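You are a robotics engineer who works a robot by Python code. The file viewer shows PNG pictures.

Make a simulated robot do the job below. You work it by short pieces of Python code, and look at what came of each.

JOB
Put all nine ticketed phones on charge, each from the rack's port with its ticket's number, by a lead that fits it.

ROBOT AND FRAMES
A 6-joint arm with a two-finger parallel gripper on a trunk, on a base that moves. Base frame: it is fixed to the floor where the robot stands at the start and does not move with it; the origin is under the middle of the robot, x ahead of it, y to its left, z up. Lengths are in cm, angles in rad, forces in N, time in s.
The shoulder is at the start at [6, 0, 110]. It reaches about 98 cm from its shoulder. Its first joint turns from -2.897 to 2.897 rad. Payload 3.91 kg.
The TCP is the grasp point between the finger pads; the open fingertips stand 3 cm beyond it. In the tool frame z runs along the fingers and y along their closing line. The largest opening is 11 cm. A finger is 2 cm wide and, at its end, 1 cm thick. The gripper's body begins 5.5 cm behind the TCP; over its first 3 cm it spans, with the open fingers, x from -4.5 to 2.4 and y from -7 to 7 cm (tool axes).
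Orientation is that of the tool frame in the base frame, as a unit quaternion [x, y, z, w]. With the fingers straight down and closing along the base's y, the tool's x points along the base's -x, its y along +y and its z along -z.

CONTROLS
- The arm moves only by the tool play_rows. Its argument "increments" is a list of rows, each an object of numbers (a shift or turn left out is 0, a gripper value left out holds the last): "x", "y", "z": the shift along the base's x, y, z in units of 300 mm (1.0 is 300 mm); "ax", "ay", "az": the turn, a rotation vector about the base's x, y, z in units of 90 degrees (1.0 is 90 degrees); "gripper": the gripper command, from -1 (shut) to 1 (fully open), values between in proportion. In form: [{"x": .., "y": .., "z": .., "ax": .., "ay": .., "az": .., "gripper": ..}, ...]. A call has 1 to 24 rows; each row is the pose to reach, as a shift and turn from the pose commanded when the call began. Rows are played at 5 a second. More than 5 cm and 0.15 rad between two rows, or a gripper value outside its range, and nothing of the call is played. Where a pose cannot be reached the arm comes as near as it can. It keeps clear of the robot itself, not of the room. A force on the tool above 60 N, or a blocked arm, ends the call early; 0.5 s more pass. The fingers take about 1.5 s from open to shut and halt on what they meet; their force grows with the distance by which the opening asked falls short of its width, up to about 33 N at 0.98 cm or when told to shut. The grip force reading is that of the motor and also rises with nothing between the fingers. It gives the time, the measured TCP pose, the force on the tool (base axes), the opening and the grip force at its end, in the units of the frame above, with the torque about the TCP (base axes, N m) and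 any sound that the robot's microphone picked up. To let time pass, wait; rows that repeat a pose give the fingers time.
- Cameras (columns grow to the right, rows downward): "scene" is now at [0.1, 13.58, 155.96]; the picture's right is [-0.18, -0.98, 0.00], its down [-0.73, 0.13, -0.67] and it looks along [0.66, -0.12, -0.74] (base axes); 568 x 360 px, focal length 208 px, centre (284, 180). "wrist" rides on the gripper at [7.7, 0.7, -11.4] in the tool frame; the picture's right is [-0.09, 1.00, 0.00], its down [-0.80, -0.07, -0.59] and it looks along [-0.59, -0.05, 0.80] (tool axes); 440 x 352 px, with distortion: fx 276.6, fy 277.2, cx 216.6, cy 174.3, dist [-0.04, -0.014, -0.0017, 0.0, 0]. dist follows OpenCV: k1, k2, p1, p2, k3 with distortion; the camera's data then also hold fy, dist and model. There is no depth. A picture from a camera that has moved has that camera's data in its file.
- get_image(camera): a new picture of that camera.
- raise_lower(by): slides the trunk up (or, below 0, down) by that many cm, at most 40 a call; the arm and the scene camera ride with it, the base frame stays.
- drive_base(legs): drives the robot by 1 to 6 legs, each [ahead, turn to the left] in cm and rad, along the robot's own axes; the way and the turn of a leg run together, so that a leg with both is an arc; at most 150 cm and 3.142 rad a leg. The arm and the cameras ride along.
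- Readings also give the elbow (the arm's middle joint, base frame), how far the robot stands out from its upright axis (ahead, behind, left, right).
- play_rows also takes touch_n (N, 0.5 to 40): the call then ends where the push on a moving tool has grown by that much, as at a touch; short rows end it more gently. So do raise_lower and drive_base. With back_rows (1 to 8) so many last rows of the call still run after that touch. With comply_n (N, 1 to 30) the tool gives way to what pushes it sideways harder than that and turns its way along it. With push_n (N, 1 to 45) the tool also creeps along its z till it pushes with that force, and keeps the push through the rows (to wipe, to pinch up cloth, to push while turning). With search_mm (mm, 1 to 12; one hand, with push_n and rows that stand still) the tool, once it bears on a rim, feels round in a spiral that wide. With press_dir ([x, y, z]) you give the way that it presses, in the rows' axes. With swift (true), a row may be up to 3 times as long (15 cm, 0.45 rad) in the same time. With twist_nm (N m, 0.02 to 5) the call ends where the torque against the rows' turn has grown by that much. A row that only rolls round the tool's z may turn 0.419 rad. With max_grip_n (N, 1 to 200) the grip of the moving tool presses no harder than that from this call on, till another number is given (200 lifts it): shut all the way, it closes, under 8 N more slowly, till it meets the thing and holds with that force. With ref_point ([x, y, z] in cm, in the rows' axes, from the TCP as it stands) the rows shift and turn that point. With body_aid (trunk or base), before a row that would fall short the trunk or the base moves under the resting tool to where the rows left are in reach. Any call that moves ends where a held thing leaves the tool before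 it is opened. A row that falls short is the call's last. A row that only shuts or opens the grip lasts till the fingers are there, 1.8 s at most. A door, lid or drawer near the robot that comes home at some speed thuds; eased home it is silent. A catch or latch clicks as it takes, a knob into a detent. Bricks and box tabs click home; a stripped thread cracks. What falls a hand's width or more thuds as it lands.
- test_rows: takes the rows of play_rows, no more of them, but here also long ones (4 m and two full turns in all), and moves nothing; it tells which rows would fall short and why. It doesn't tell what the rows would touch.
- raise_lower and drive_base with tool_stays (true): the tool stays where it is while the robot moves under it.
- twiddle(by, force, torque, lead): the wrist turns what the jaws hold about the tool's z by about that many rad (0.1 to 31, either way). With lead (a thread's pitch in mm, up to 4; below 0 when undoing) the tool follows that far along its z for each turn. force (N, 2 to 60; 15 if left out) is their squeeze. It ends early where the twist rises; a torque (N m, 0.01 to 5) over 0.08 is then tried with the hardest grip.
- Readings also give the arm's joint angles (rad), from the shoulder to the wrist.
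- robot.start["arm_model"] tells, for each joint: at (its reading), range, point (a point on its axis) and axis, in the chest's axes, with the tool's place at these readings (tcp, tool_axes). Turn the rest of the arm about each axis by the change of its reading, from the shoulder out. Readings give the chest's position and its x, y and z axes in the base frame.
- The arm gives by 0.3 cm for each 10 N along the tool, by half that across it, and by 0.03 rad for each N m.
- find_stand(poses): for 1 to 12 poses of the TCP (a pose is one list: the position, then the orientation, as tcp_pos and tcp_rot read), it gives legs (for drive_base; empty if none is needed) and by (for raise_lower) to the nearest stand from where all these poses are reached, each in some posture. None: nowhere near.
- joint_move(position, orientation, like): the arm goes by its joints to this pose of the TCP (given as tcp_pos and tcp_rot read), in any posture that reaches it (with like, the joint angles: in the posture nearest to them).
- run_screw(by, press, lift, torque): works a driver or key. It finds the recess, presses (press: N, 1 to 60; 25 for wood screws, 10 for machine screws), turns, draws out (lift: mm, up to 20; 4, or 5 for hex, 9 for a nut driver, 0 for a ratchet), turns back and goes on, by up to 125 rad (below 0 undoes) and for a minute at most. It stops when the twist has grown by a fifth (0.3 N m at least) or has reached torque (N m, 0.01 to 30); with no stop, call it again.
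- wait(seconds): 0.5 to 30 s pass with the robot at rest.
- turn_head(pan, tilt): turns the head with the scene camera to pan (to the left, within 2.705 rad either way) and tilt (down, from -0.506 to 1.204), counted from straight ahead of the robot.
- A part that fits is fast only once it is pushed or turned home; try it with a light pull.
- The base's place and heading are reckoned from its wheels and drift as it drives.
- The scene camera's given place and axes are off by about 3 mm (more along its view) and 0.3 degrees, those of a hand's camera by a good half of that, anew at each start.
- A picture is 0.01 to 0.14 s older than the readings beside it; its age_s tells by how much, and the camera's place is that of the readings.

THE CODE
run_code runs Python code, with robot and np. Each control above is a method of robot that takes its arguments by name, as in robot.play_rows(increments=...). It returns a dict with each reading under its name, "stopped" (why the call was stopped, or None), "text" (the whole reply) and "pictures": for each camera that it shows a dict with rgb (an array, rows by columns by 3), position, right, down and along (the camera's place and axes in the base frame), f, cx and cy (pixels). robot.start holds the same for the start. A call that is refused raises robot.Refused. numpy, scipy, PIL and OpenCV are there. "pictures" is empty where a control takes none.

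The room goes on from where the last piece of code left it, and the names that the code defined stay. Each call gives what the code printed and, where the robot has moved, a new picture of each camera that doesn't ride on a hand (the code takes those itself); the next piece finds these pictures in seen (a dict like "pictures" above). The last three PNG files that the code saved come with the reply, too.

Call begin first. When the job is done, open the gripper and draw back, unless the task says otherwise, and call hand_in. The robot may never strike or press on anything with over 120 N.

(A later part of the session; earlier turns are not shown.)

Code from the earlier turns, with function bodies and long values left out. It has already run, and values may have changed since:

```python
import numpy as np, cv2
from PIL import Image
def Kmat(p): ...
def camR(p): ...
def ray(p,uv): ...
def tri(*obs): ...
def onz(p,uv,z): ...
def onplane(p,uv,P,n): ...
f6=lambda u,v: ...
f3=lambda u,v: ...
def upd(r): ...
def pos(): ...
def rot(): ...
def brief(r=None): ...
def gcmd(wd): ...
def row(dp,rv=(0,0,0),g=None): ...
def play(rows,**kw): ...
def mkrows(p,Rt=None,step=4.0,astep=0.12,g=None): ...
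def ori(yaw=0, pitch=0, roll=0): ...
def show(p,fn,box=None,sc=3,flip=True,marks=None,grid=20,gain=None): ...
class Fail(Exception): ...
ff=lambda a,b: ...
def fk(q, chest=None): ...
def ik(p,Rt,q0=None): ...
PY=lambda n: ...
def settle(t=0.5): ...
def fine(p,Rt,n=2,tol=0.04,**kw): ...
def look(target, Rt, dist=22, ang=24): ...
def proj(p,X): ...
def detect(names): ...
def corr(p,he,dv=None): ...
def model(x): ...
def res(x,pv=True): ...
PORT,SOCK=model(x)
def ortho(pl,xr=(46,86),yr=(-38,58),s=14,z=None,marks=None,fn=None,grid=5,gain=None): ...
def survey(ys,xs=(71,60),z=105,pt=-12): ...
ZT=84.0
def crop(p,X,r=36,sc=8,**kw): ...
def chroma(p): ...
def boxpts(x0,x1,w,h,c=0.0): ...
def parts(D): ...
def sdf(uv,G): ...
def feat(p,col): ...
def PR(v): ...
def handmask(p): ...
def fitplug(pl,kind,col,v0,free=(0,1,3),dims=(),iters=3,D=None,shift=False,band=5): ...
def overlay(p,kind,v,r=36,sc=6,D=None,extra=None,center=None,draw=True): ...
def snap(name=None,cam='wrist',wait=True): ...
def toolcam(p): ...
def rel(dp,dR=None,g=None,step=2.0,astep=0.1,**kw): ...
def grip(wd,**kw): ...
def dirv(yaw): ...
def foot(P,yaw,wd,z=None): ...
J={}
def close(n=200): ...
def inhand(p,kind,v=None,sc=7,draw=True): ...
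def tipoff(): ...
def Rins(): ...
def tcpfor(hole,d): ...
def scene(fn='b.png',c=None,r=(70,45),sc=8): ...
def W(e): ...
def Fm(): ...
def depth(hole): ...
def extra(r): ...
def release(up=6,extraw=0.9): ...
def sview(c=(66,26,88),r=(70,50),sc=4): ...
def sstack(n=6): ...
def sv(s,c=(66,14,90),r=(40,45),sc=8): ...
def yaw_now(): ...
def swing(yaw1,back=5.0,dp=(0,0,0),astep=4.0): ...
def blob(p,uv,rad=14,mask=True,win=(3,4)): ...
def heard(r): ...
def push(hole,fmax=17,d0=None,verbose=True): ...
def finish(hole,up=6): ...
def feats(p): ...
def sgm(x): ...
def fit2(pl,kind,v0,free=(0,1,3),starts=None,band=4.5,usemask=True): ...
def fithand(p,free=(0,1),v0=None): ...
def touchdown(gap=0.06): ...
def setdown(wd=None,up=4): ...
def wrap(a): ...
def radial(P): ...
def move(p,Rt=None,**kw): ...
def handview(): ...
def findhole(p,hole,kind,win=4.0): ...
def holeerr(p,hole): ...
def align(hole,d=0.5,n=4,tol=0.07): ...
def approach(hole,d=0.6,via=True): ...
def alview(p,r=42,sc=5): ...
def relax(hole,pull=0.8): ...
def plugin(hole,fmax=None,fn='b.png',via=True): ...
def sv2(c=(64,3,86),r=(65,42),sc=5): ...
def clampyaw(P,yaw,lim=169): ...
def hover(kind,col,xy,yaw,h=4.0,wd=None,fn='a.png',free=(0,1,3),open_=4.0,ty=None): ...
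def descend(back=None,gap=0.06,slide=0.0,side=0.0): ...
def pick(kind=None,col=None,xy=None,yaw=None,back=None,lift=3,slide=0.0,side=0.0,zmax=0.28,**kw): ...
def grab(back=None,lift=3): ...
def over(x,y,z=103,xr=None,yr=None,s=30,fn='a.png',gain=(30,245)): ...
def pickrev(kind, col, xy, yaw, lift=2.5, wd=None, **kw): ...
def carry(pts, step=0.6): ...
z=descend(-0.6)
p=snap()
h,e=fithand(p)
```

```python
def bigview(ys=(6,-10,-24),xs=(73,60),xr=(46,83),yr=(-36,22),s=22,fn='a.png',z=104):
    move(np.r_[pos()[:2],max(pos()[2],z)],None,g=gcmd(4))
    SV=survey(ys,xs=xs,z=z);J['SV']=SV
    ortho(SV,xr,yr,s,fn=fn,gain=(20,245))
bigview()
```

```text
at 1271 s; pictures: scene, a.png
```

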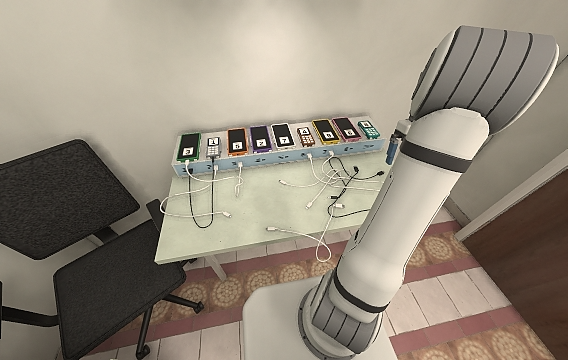

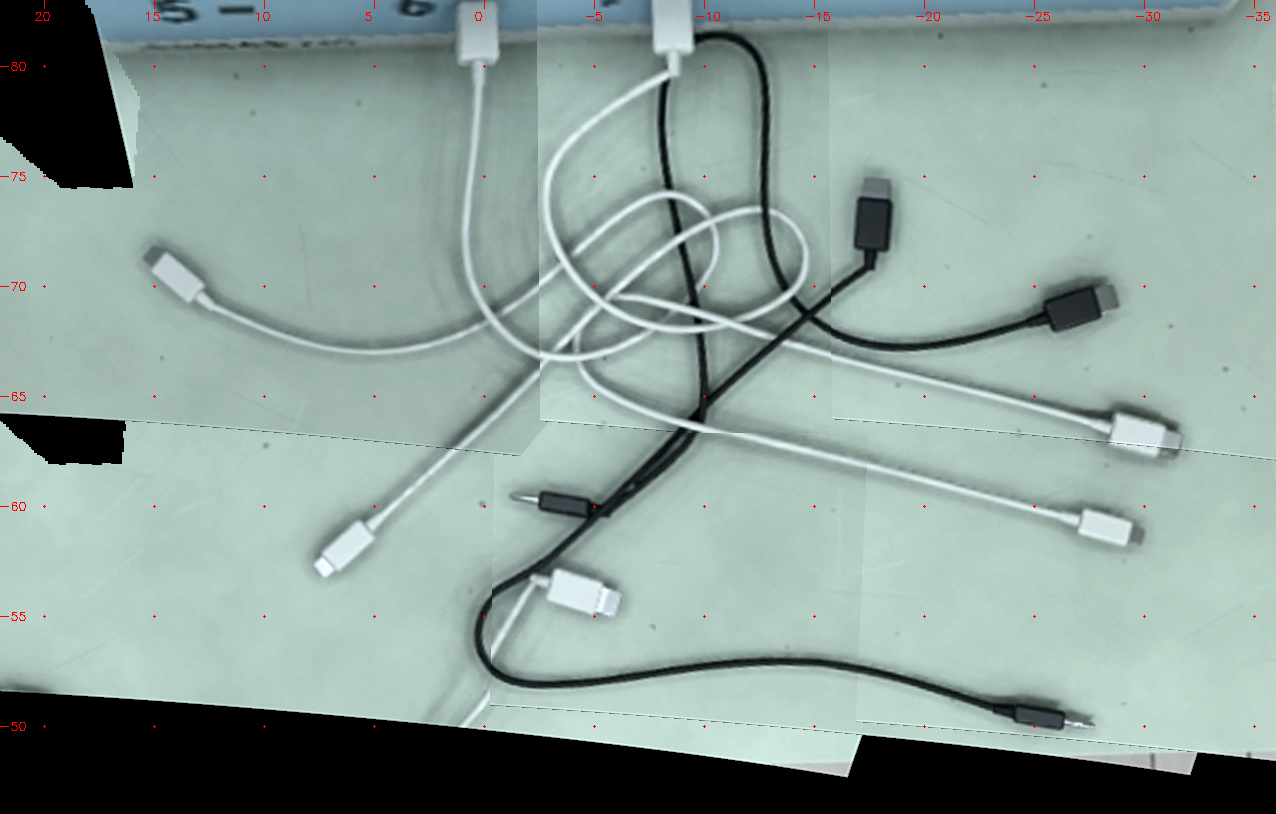

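```python
def avgsnap(n=5):
    settle();L=[snap(wait=False) for i in range(n)];p=dict(L[0]);p['rgb']=np.mean([l['rgb'] for l in L],0);return p
move([62,-7,101],ori(0,0),g=1);move([62,-7,92],ori(0,0));a=avgsnap();move([55,-1,92],ori(0,0));b=avgsnap()
a2=dict(a);a2['rgb']=255*(a['rgb']/255)**0.5
Image.fromarray(np.hstack([crop(a,[62.3,-7.5,84.4],r=50,sc=6,gain=(5,80)),crop(b,[54.7,-1.2,84.4],r=50,sc=6,gain=(5,250))])).save('a.png')
```

```text
at 1275 s; pictures: scene, a.png
```

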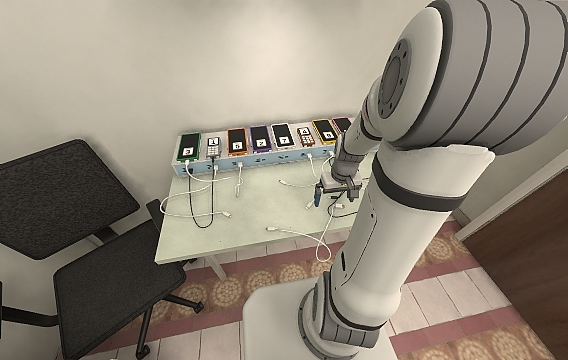

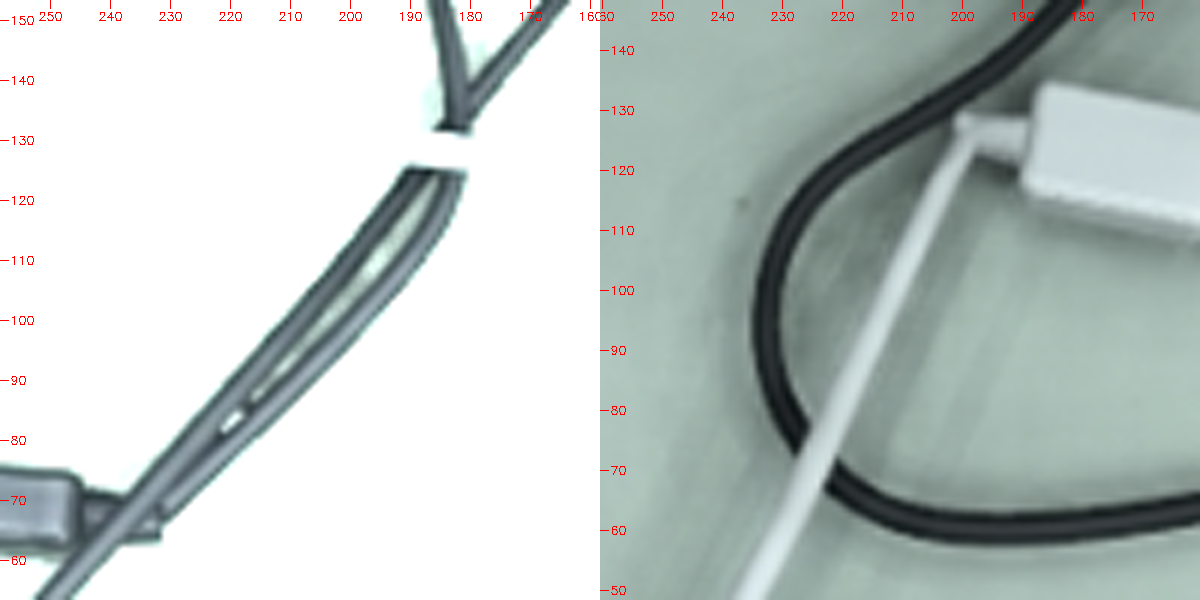

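```python
pick('A','k',[72.8,-17.6],-2,lift=3)
carry([(69,-21,5,-50),(63.1,-21.6,3,-102)])
setdown(wd=2.0,up=5)
pick('A','k',[69.0,-26.7],-75,lift=3)
carry([(71,-23,6,-40),(73,-19,6,0)])
plugin(PORT[8],via=False)
```

```text
plug [ 72.78 -17.74  84.39  -5.28   0.     0.  ] fit 0.016 grip yaw -5
touch [np.float64(-0.03)] [-0.3, -0.5, 0.9]
grip 1.48 32.8 [-0.1, -0.4, 0.0]
hand [0.354 0.081] [0.357 0.068] 0.021 0.022 w 1.48
touch [np.float64(0.15)] [0.1, -0.4, 0.6]
plug [ 68.87 -26.71  84.39 -70.8    0.     0.  ] fit 0.017 grip yaw -71
touch [np.float64(0.05)] [-0.8, -0.6, 0.6]
grip 1.47 32.9 [-0.1, -0.3, 0.4]
hand [0.164 0.08 ] [0.182 0.072] 0.020 0.024 w 1.47
 err [-0.07 -0.25 -0.11] prior [-0.01 -0.27 -0.07] sc 1.61
 err [-0.   -0.05  0.05] prior [ 0.   -0.09  0.06] sc 1.60
-0.06/1 -0.03/4 0.01/5 0.28/8 0.37/9 0.70/9 0.88/9*heard: snap 0.90/11 0.90/16 | lat [0.083 0.107] [-1.725  1.1  ]
 relaxed [0.9  0.09 0.12] [ 2.9 -1.   0.5]
at 1360 s; pictures: scene, a.png, b.png
```

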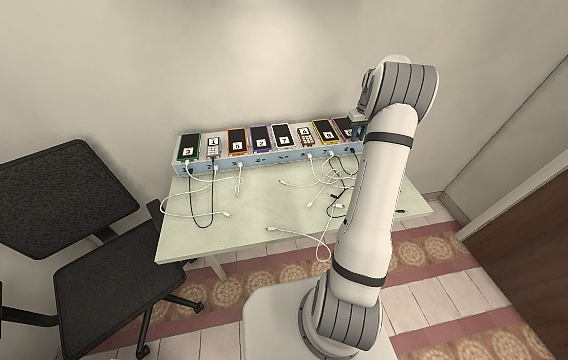

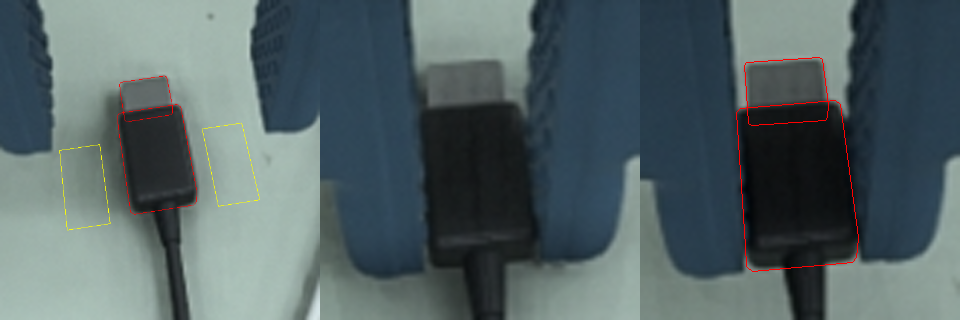

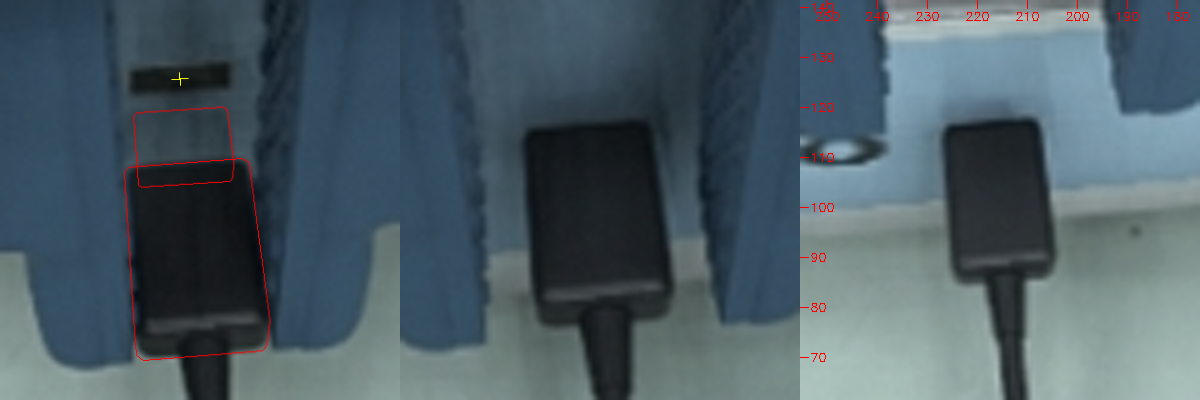

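```python
def refit():
    p=snap();h,e=fithand(p);J['h'][:2]=np.median([J['h'][:2],h[:2],fithand(J['p2'])[0][:2]],0);print('refit',h[:2],J['h'][:2])
pick('A','w',[63.2,-29.6],-102,lift=3)
carry([(67,-30,5,-55),(73,-28.5,5,-5)]);refit()
plugin(PORT[9],via=False)
```

```text
plug [  63.28  -29.66   84.39 -106.65    0.      0.  ] fit 0.010 grip yaw -107
touch [np.float64(-0.06)] [0.5, 0.7, -0.5]
grip 1.46 32.9 [0.3, 0.1, -1.1]
hand [0.137 0.02 ] [0.297 0.063] 0.019 0.018 w 1.46
refit [0.075 0.041] [0.22 0.05]
 err [-0.03 -0.06  0.05] prior [ 0.05 -0.09  0.11] sc 1.63
-0.21/1 -0.05/0 0.11/3 0.29/3 0.32/5 0.45/6 0.38/9 0.50/11 0.74/9*heard: snap 0.89/10 0.91/13 0.85/16 | lat [-0.018  0.027] [0.154 1.3  ]
 relaxed [ 0.9  -0.07 -0.01] [2.7 1.1 0. ]
at 1419 s; pictures: scene, a.png, b.png
```

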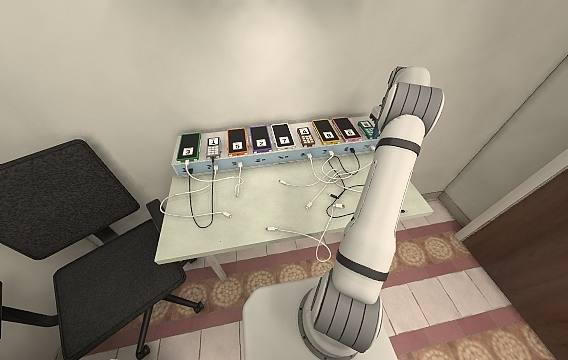

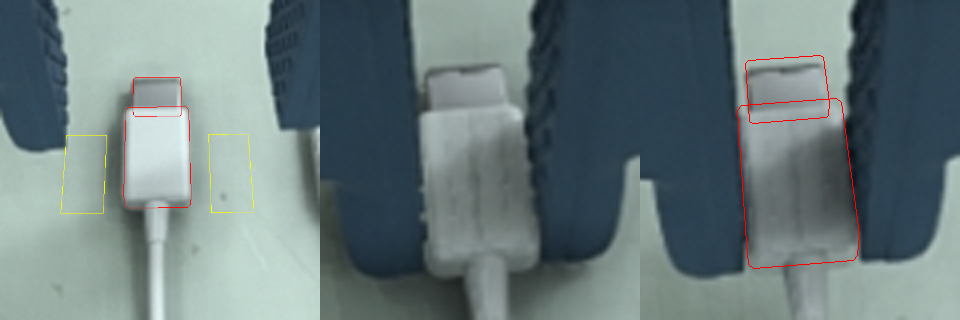

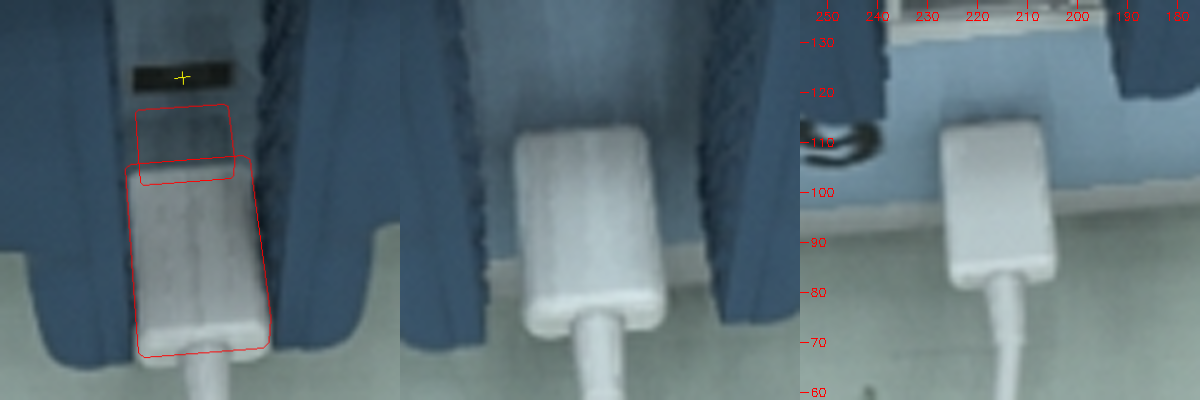

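```python
def carry(pts,step=0.6,guard=False):
    for x,y,h,yw in pts:
        if guard: move([x,y,ZT+3+h],ori(yw),step=0.4,astep=0.05,touch_n=4)
        else: move([x,y,ZT+3+h],ori(yw),step=step,astep=0.07)
    if guard: print('F',Fm())
pick('C','w',[70.6,13.9],54,lift=3)
carry([(68,8,10,20),(68,-2,13,-20)]);carry([(71,-11,13,-25),(75,-17,11,0)],guard=True);refit()
plugin(SOCK[8],via=False)
```

```text
plug [70.43 13.81 84.31 49.4   0.    0.  ] fit 0.003 grip yaw 49
touch [np.float64(-0.05)] [-0.3, -0.2, 0.8]
grip 1.13 32.8 [-0.2, 0.4, 0.1]
hand [0.375 0.073] [0.332 0.057] 0.008 0.008 w 1.13
F [0.114 0.497 0.5  ]
refit [0.327 0.034] [0.332 0.057]
 err [ 0.02 -0.19  0.04] prior [ 0.07 -0.22  0.08] sc 1.69
 err [-0.07 -0.07 -0.01] prior [-0.04 -0.13  0.01] sc 1.76
-0.06/2 0.17/3 0.22/5 0.22/7 0.27/12 0.61/8*heard: snap 0.65/8 0.69/10 0.70/16 | lat [-0.125  0.017] [1.368 1.9  ]
 relaxed [ 0.61 -0.11  0.08] [ 1.5 -0.4 -0.9]
at 1484 s; pictures: scene, a.png, b.png
```

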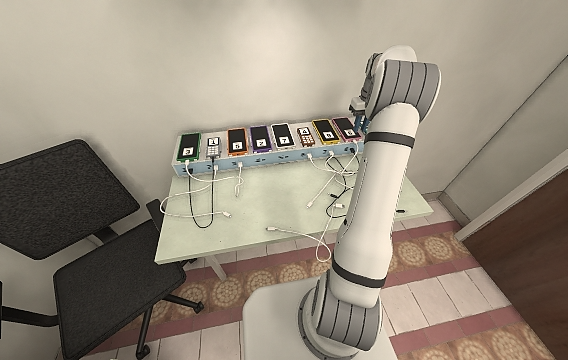

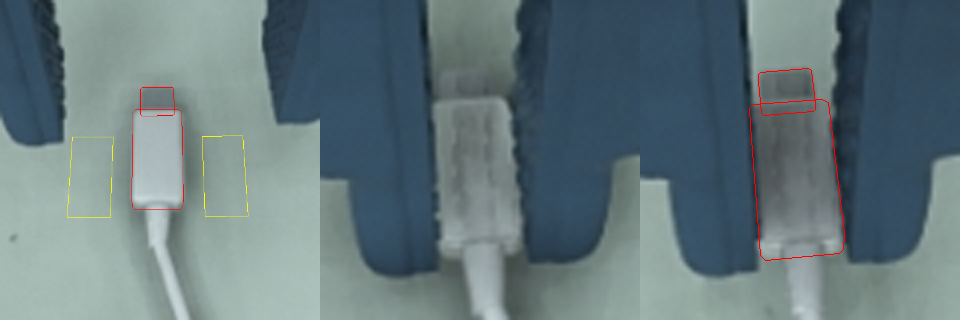

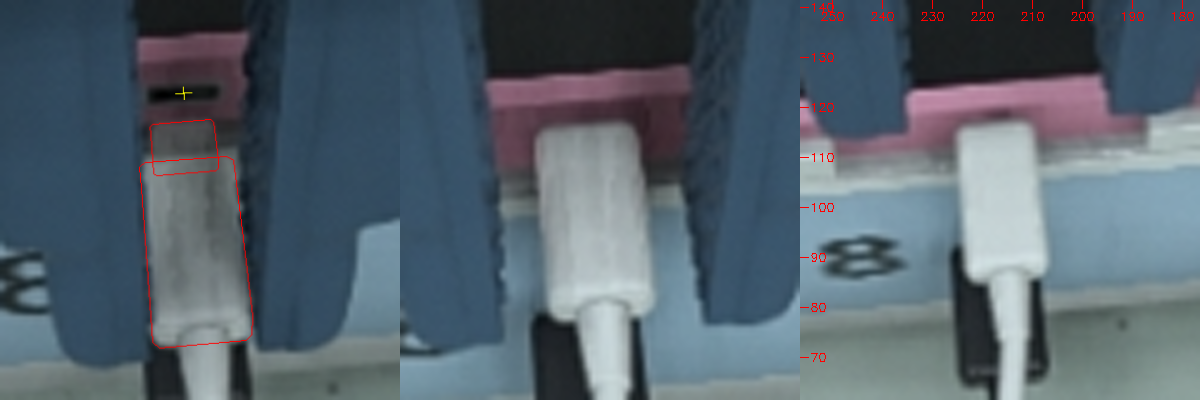

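```python
bigview(ys=(-24,-10,6),s=20)
```

```text
at 1495 s; pictures: scene, a.png
```

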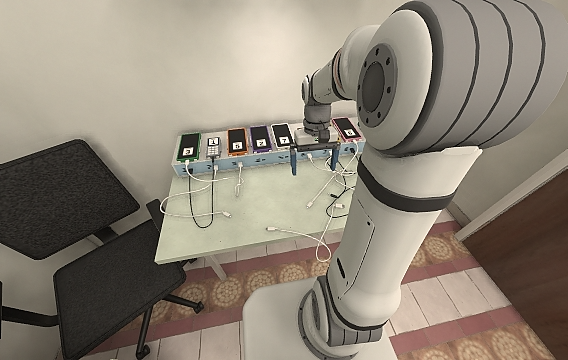

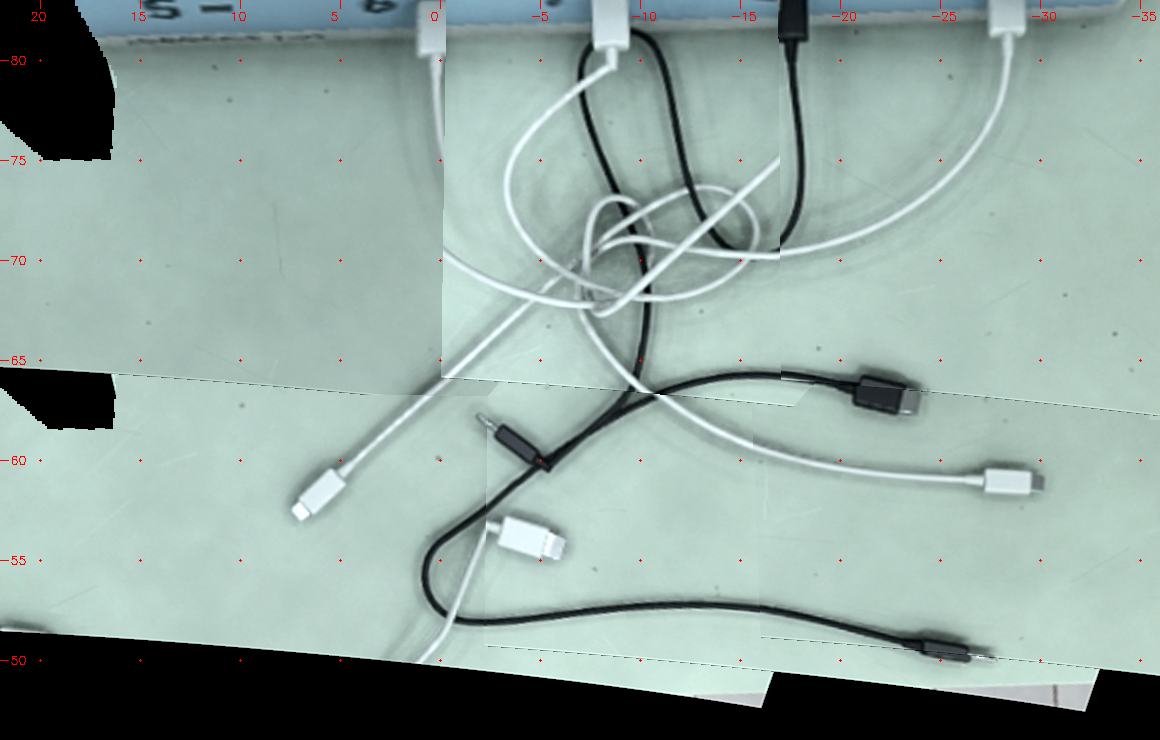

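```python
over(57,20,z=101,xr=(46,62),yr=(10,32),s=20,fn='c.png')
pick('C','w',[51.0,21.2],82,lift=3)
carry([(56,25,9,50),(66,28,12,15),(73,29.5,11,2)]);refit()
plugin(SOCK[3],via=False)
```

```text
plug [51.04 20.92 84.31 81.83  0.    0.  ] fit 0.004 grip yaw 82
touch [np.float64(0.02)] [-0.4, 0.7, -0.2]
grip 1.11 33.1 [-0.5, -0.2, 0.5]
hand [0.512 0.073] [0.445 0.05 ] 0.013 0.016 w 1.11
refit [0.428 0.066] [0.445 0.05 ]
 err [ 0.01 -0.08  0.02] prior [ 0.06 -0.07  0.06] sc 1.50
 err [ 0.02  0.01 -0.05] prior [ 0.01 -0.08 -0.05] sc 1.51
-0.34/1 0.05/2 0.07/5 0.10/6 0.31/9 0.24/11 0.62/9*heard: snap 0.72/10 0.72/17 | lat [-0.008 -0.   ] [0.186 0.5  ]
 relaxed [ 0.59  0.07 -0.04] [ 0.   0.1 -1.6]
at 1559 s; pictures: scene, c.png, a.png, b.png
```

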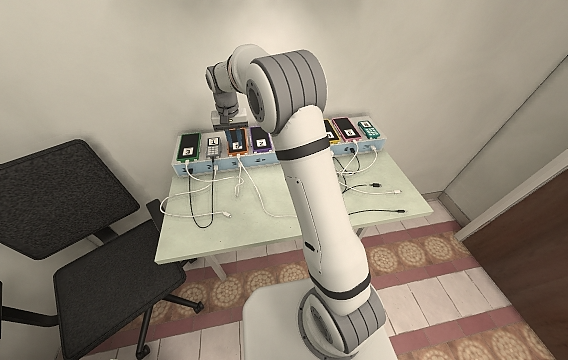

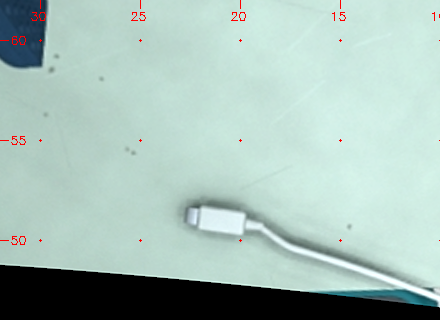

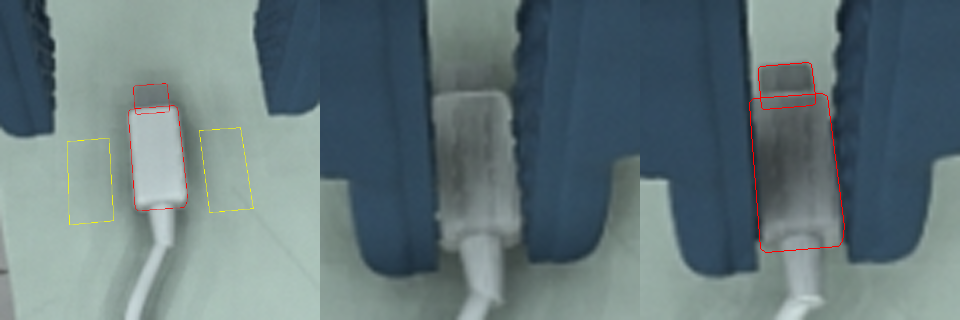

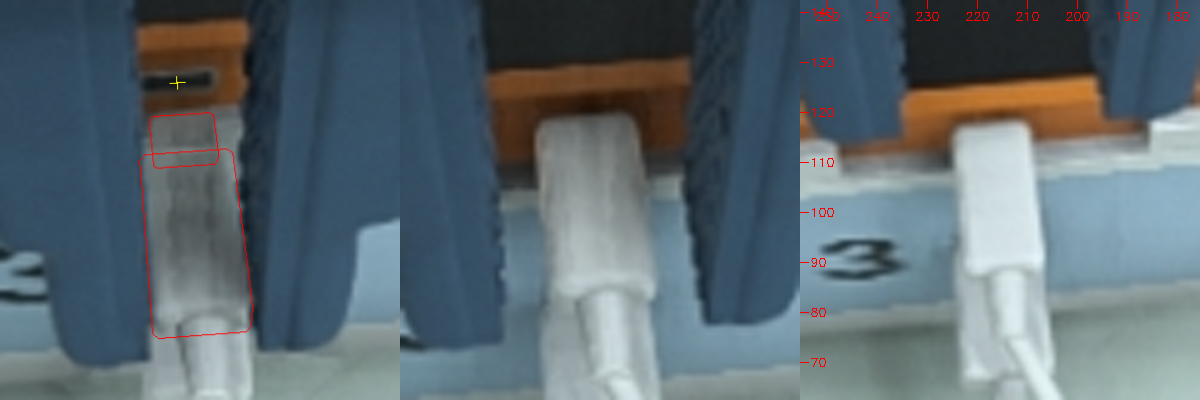

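```python
over(62,2,z=106,xr=(47,72),yr=(-14,22),s=22,fn='a.png');
```

```text
at 1563 s; pictures: scene, a.png
```

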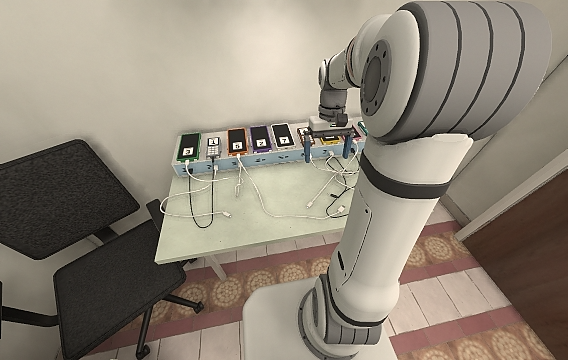

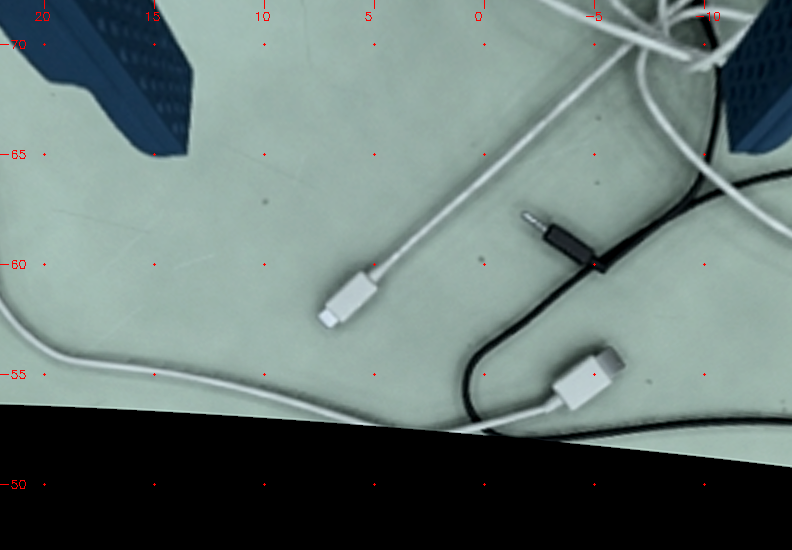

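```python
pick('A','w',[54.8,-4.4],-54,lift=3)
carry([(56,3,12,-40),(61,14,14,-15),(71,12,7,0)]);refit()
plugin(PORT[5],via=False)
over(64,4,z=106,xr=(50,74),yr=(-14,22),s=20,fn='c.png');
```

```text
plug [ 54.56  -4.39  84.39 -53.51   0.     0.  ] fit 0.010 grip yaw -54
touch [np.float64(0.25), np.float64(0.24)] [-0.2, -0.3, 1.5]
grip 1.5 33.3 [-0.2, 0.6, 1.8]
hand [0.089 0.028] [-0.232  0.058] 0.018 0.017 w 1.5
refit [-0.181  0.053] [-0.181  0.053]
 err [-0.1   0.01 -0.11] prior [-0.11 -0.03 -0.12] sc 1.50
 err [-0.04 -0.03 -0.06] prior [-0.03  0.   -0.05] sc 1.49
-0.16/3 -0.00/4 0.03/4 -0.02/9 0.15/12 RIM | lat [0.017 0.219] [-1.364  0.2  ]
Traceback (most recent call last):
  File "code88", line 4, in <module>
    plugin(PORT[5],via=False)
    ~~~~~~^^^^^^^^^^^^^^^^^^^
  File "code54", line 9, in plugin
    Image.fromarray(np.hstack([im,cv2.resize(inhand(snap(),J['kind'],draw=False),(420,420))])).save(fn);raise Fail('not seated')
                                                                                                        ^^^^^^^^^^^^^^^^^^^^^^^^
Fail: not seated
at 1611 s; pictures: scene, a.png, b.png
```

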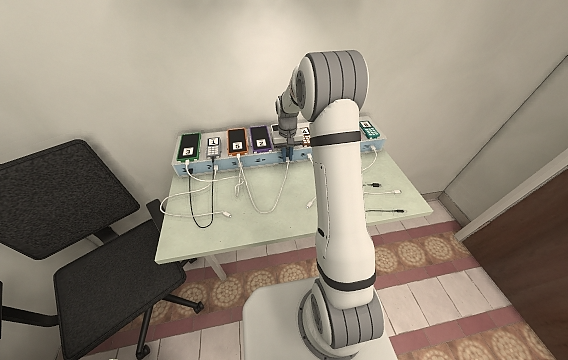

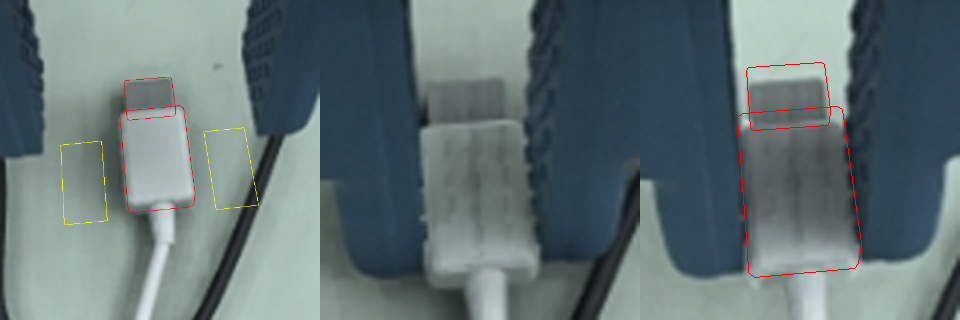

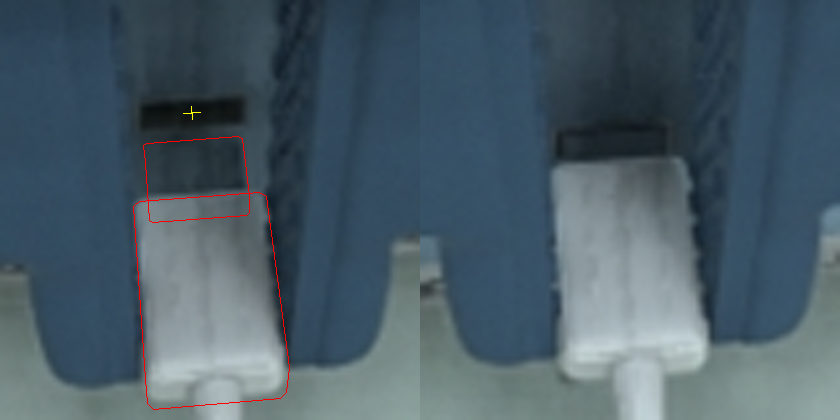

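```python
J['h'][2]-=0.22;J['h'][0]+=0.2
ok,d=push(PORT[5],fmax=19)
if ok: Image.fromarray(finish(PORT[5])).save('b.png');over(64,4,z=106,xr=(50,74),yr=(-14,22),s=20,fn='c.png')
else: Image.fromarray(inhand(snap(),'A',draw=False)).save('b.png')
```

```text
0.39/13 0.73/9*heard: snap 0.78/10 0.88/12 0.89/18 0.89/23 | lat [-0.096  0.011] [1.153 3.2  ]
 relaxed [ 0.88 -0.09  0.04] [ 3.  -0.8  0.4]
at 1636 s; pictures: scene, b.png, c.png
```

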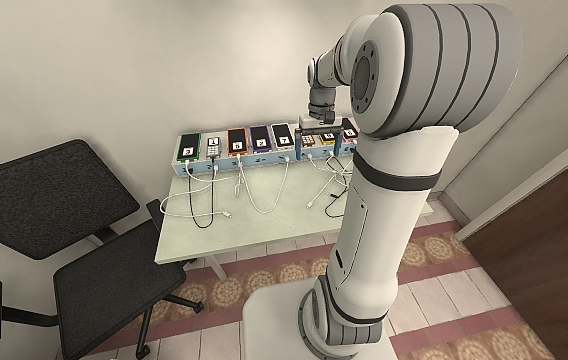

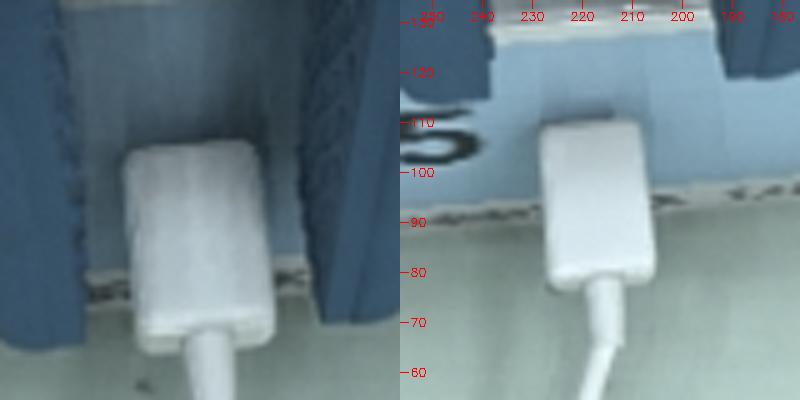

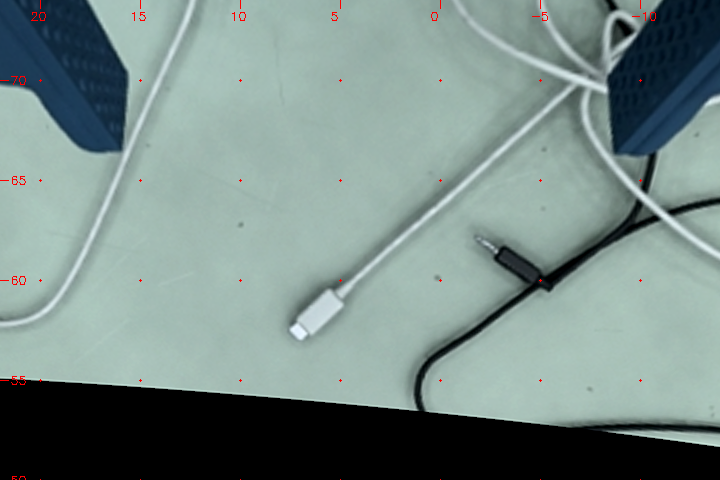

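```python
_pick=pick
def pick(*a,**kw):
    kw.setdefault('zmax',0.18);return _pick(*a,**kw)
pick('C','w',[58.5,6.1],137,lift=3)
carry([(63,8,8,95),(69,9,11,50)]);carry([(74.5,10.3,11,5)],guard=True);refit()
plugin(SOCK[5],via=False)
```

```text
plug [ 58.43   6.04  84.31 132.88   0.     0.  ] fit 0.008 grip yaw 133
touch [np.float64(0.04)] [0.7, 0.3, 0.5]
grip 1.1 33.6 [-0.1, -0.1, 0.1]
hand [0.194 0.065] [0.412 0.054] 0.019 0.020 w 1.1
F [ 0.391 -0.311 -0.3  ]
refit [0.096 0.041] [0.27  0.054]
 err [-0.21 -0.1  -0.04] prior [-0.14 -0.03  0.01] sc 1.67
 err [-0.1  -0.04 -0.03] prior [-0.05 -0.04  0.  ] sc 1.65
-0.02/0 -0.02/1 0.07/0 0.30/3 0.24/5 0.37/8 0.53/9 0.66/8*heard: snap 0.75/10 0.76/12 0.76/17 | lat [0.062 0.051] [0.703 1.4  ]
 relaxed [ 0.73 -0.13  0.16] [ 2.4  0.4 -1.8]
at 1699 s; pictures: scene, a.png, b.png
```

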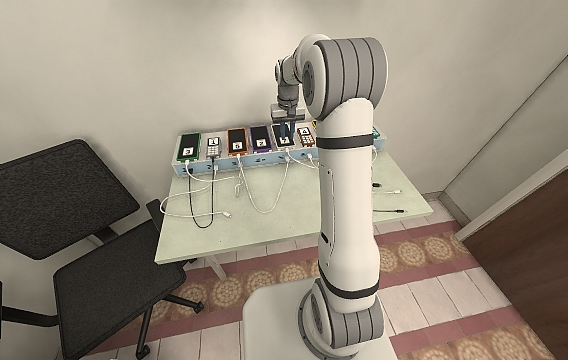

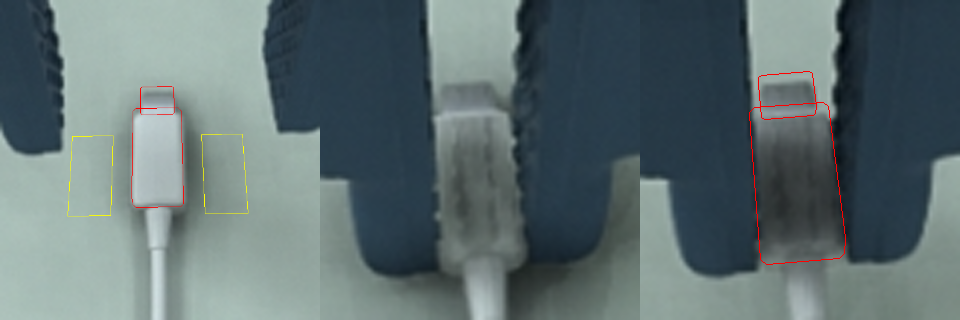

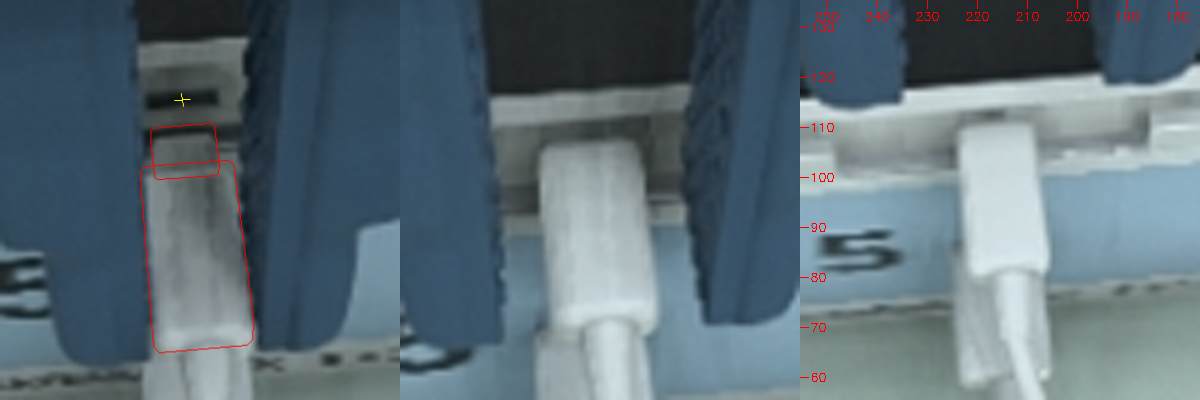

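```python
pick('C','w',[59.0,-28.4],-92,lift=3)
carry([(59,-20,13,-70),(61,-8,20,-40),(65,1,17,-20),(72,-4,14,-10),(75,-8.5,11,0)]);refit()
plugin(SOCK[7],via=False)
over(66,-8,z=108,xr=(49,76),yr=(-28,10),s=22,fn='c.png');
```

```text
plug [ 58.94 -28.48  84.31 -92.19   0.     0.  ] fit 0.010 grip yaw -92
touch [np.float64(0.0)] [-0.1, 0.2, 1.0]
grip 1.13 33.4 [-0.5, 0.2, -0.1]
hand [0.274 0.046] [0.311 0.071] 0.019 0.023 w 1.13
refit [0.199 0.038] [0.274 0.05 ]
 err [ 0.01 -0.01  0.16] prior [0.01 0.05 0.16] sc 1.39
 err [-0.01  0.01 -0.03] prior [0.06 0.06 0.01] sc 1.48
-0.07/-0 -0.06/1 0.06/2 0.15/4 0.28/6 0.33/8 0.52/6 0.75/7*heard: snap 0.77/10 0.72/15 | lat [-0.045 -0.176] [ 0.628 -1.6  ]
 relaxed [ 0.67 -0.09  0.  ] [ 1.5 -0.2  0.5]
at 1771 s; pictures: scene, a.png, b.png, c.png
```

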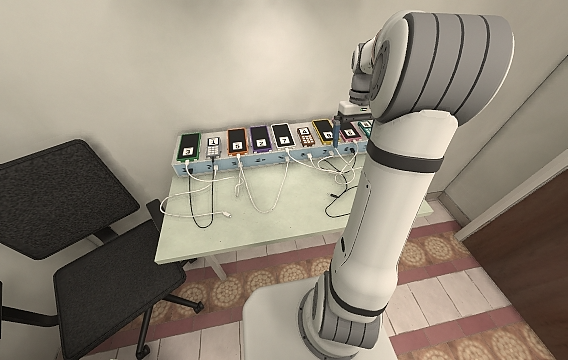

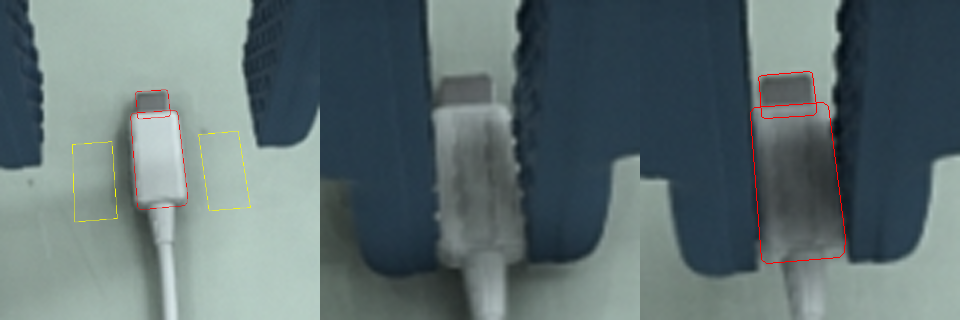

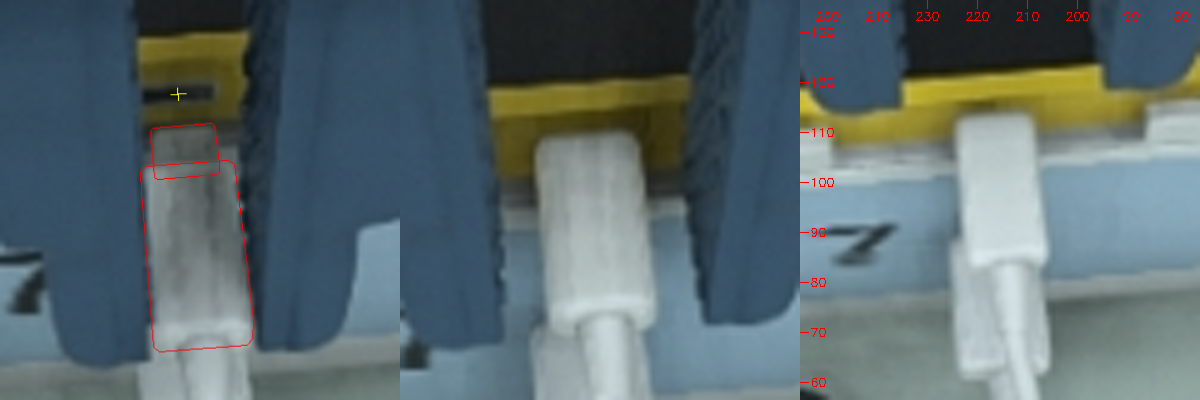

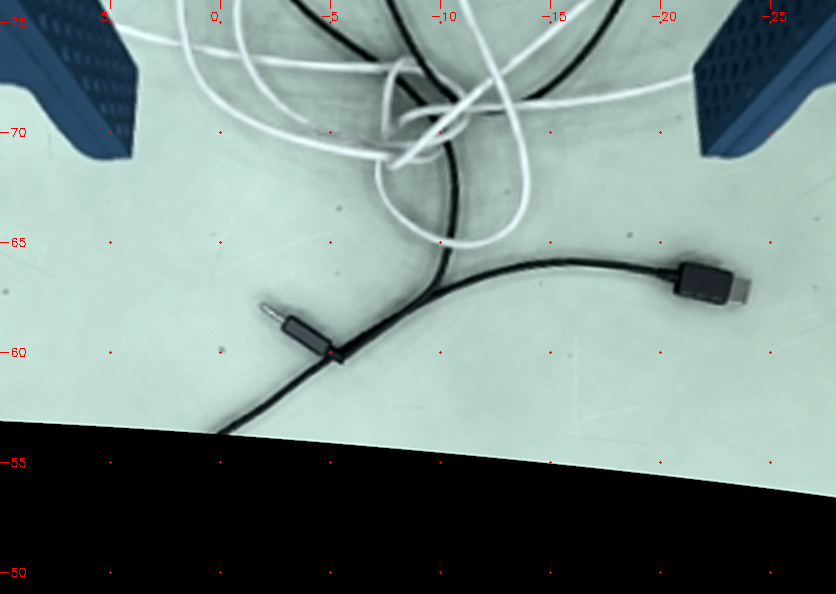

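```python
move([60.5,-6,101],ori(0,0),g=gcmd(6));move([60.5,-6,91.5],ori(0,0));a=avgsnap();move([60.5,-6,91.5],ori(40,0));b=avgsnap()
Image.fromarray(np.hstack([crop(p,[61,-6.5,84.4],r=44,sc=7,gain=(5,85)) for p in(a,b)])).save('a.png')
```

```text
at 1776 s; pictures: scene, a.png
```

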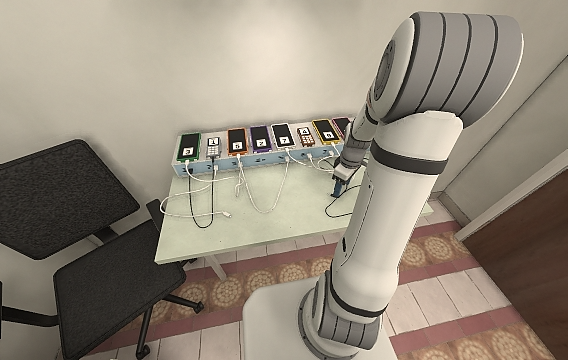

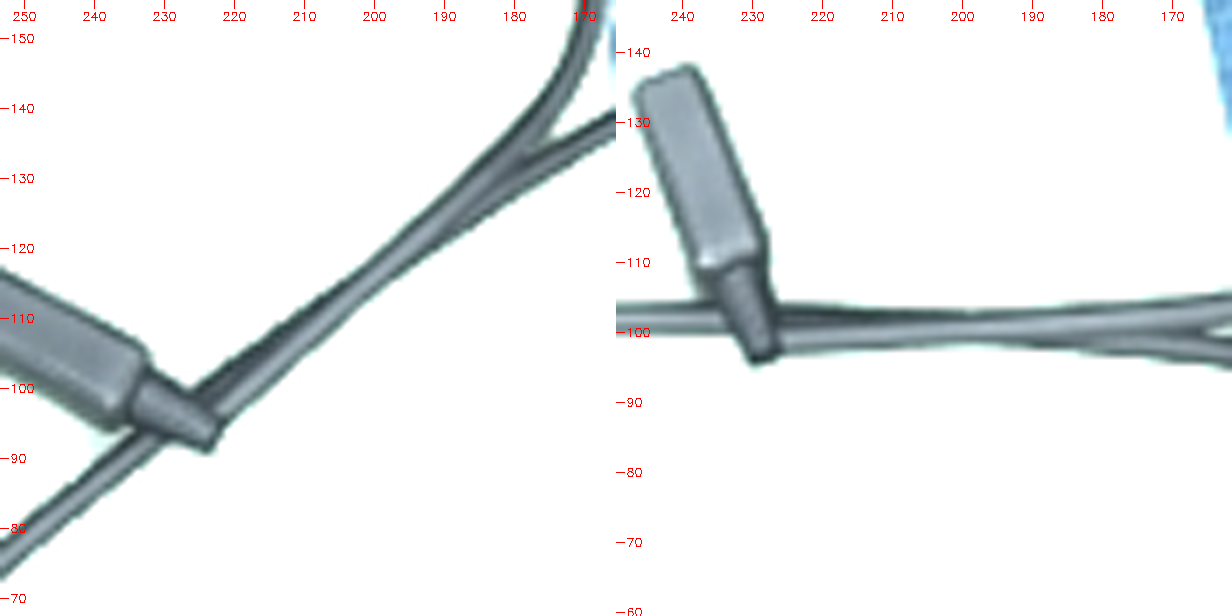

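```python
hover('B','k',[60.7,-3.8],52,wd=1.7,ty=-128,fn=None);J['gy']=wrap(J['v'][3]+180)
z=descend(-0.7)
if z>0.45: raise Fail('high')
close();rel([0,0,2.5],step=0.5)
carry([(58,-6,3,-70),(57.5,-13,3,0),(61,-21,4,60),(67.5,-25.5,2.5,100)],step=0.5)
setdown(wd=1.6,up=5)
over(68,-18,z=104,xr=(55,78),yr=(-33,-3),s=22,fn='c.png');
```

```text
plug [60.89 -3.93 84.4  55.63  0.    0.  ] fit 0.040 grip yaw -128
touch [np.float64(-0.01)] [0.0, -0.2, 0.9]
grip 0.78 32.5 [0.6, -0.5, 0.1]
touch [np.float64(0.12)] [-0.1, 0.2, 1.7]
at 1823 s; pictures: scene, c.png
```

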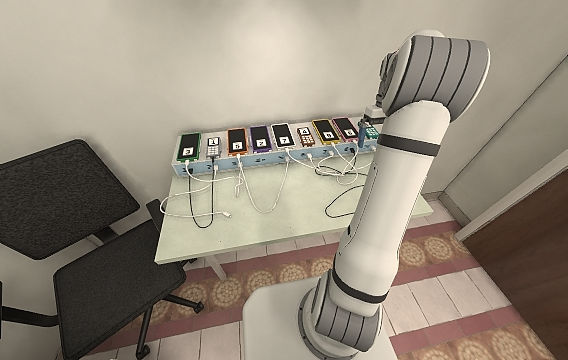

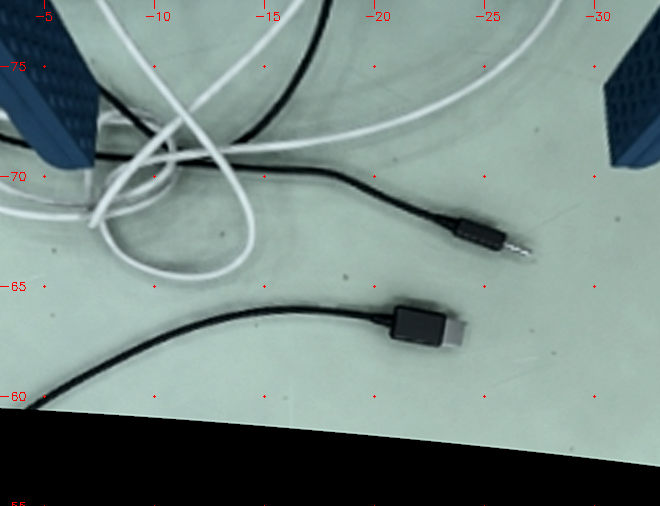

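```python
pick('B','k',[67.4,-24.8],-110,back=0.42,wd=1.8,lift=3)
carry([(69,-26,6,-70),(72,-27,10,-30),(76,-27.7,10,0)],guard=True);refit()
plugin(SOCK[9],via=False)
```

```text
plug [  67.52  -24.93   84.4  -111.29    0.      0.  ] fit 0.025 grip yaw -111
touch [np.float64(0.02)] [-0.1, 0.8, 0.5]
grip 0.74 33.2 [0.8, -0.7, 1.7]
hand [0.5   0.059] [0.521 0.067] 0.028 0.035 w 0.74
F [ 0.388 -0.411 -0.3  ]
refit [0.496 0.071] [0.5   0.067]
 err [ 0.13 -0.07 -0.13] prior [ 0.14 -0.   -0.13] sc 1.31
 err [-0.01 -0.04  0.01] prior [-0.05 -0.06 -0.03] sc 1.32
-0.03/-1 0.20/1 0.27/2 0.41/4 0.69/3 0.82/5 0.85/6 0.85/7 1.04/10 1.09/11 1.34/9*heard: snap 1.34/14 1.35/14 | lat [0.037 0.029] [1.005 0.9  ]
 relaxed [1.51 0.01 0.08] [-0.1 -0.6 -1.2]
at 1888 s; pictures: scene, a.png, b.png
```

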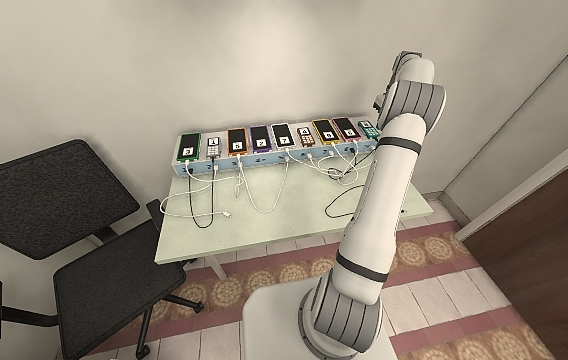

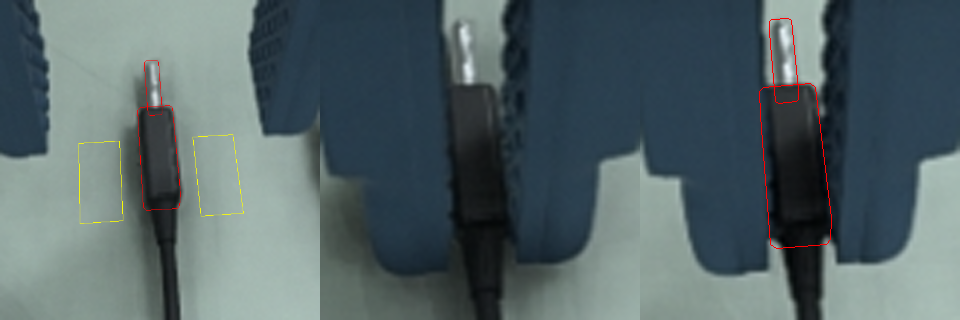

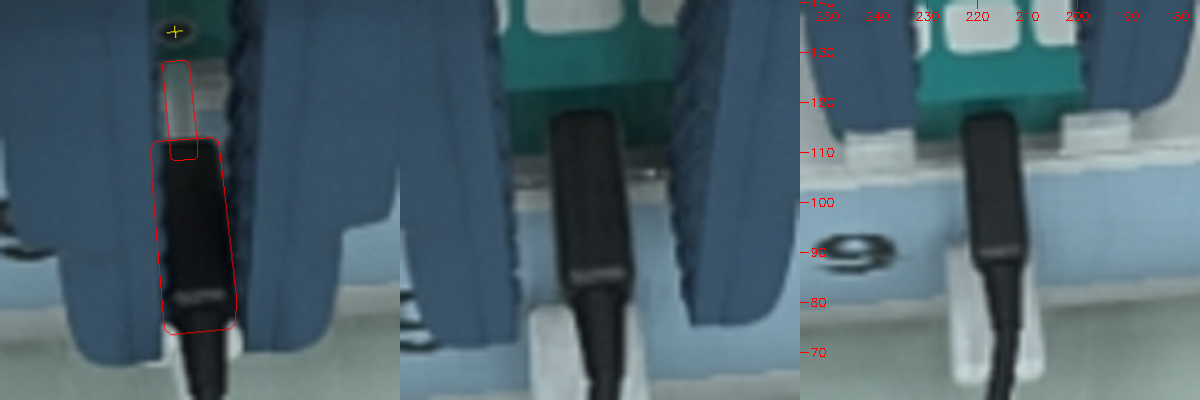

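```python
pick('A','k',[63.1,-22.0],-100,lift=3)
carry([(59,-14,10,-60),(58,0,14,-10),(62,13,13,25),(71,19.5,8,10)]);refit()
plugin(PORT[4],via=False)
over(60,-10,z=112,xr=(45,74),yr=(-32,14),s=18,fn='c.png');
```

```text
plug [  63.28  -22.02   84.39 -100.76    0.      0.  ] fit 0.019 grip yaw -101
touch [np.float64(-0.03)] [-0.8, 0.6, 0.9]
grip 1.51 33.1 [0.3, -1.0, 0.3]
hand [0.506 0.065] [0.53  0.071] 0.022 0.025 w 1.51
refit [0.513 0.064] [0.513 0.065]
 err [-0.    0.02  0.02] prior [0.02 0.09 0.03] sc 1.57
0.01/1 0.09/4 0.14/5 0.23/8 0.34/9 0.39/11 0.73/8*heard: snap 0.78/9 0.71/12 | lat [-0.071  0.046] [ 1.852 -0.1  ]
 relaxed [ 0.71 -0.08  0.05] [ 2.4 -0.7  1.7]
at 1961 s; pictures: scene, a.png, b.png, c.png
```

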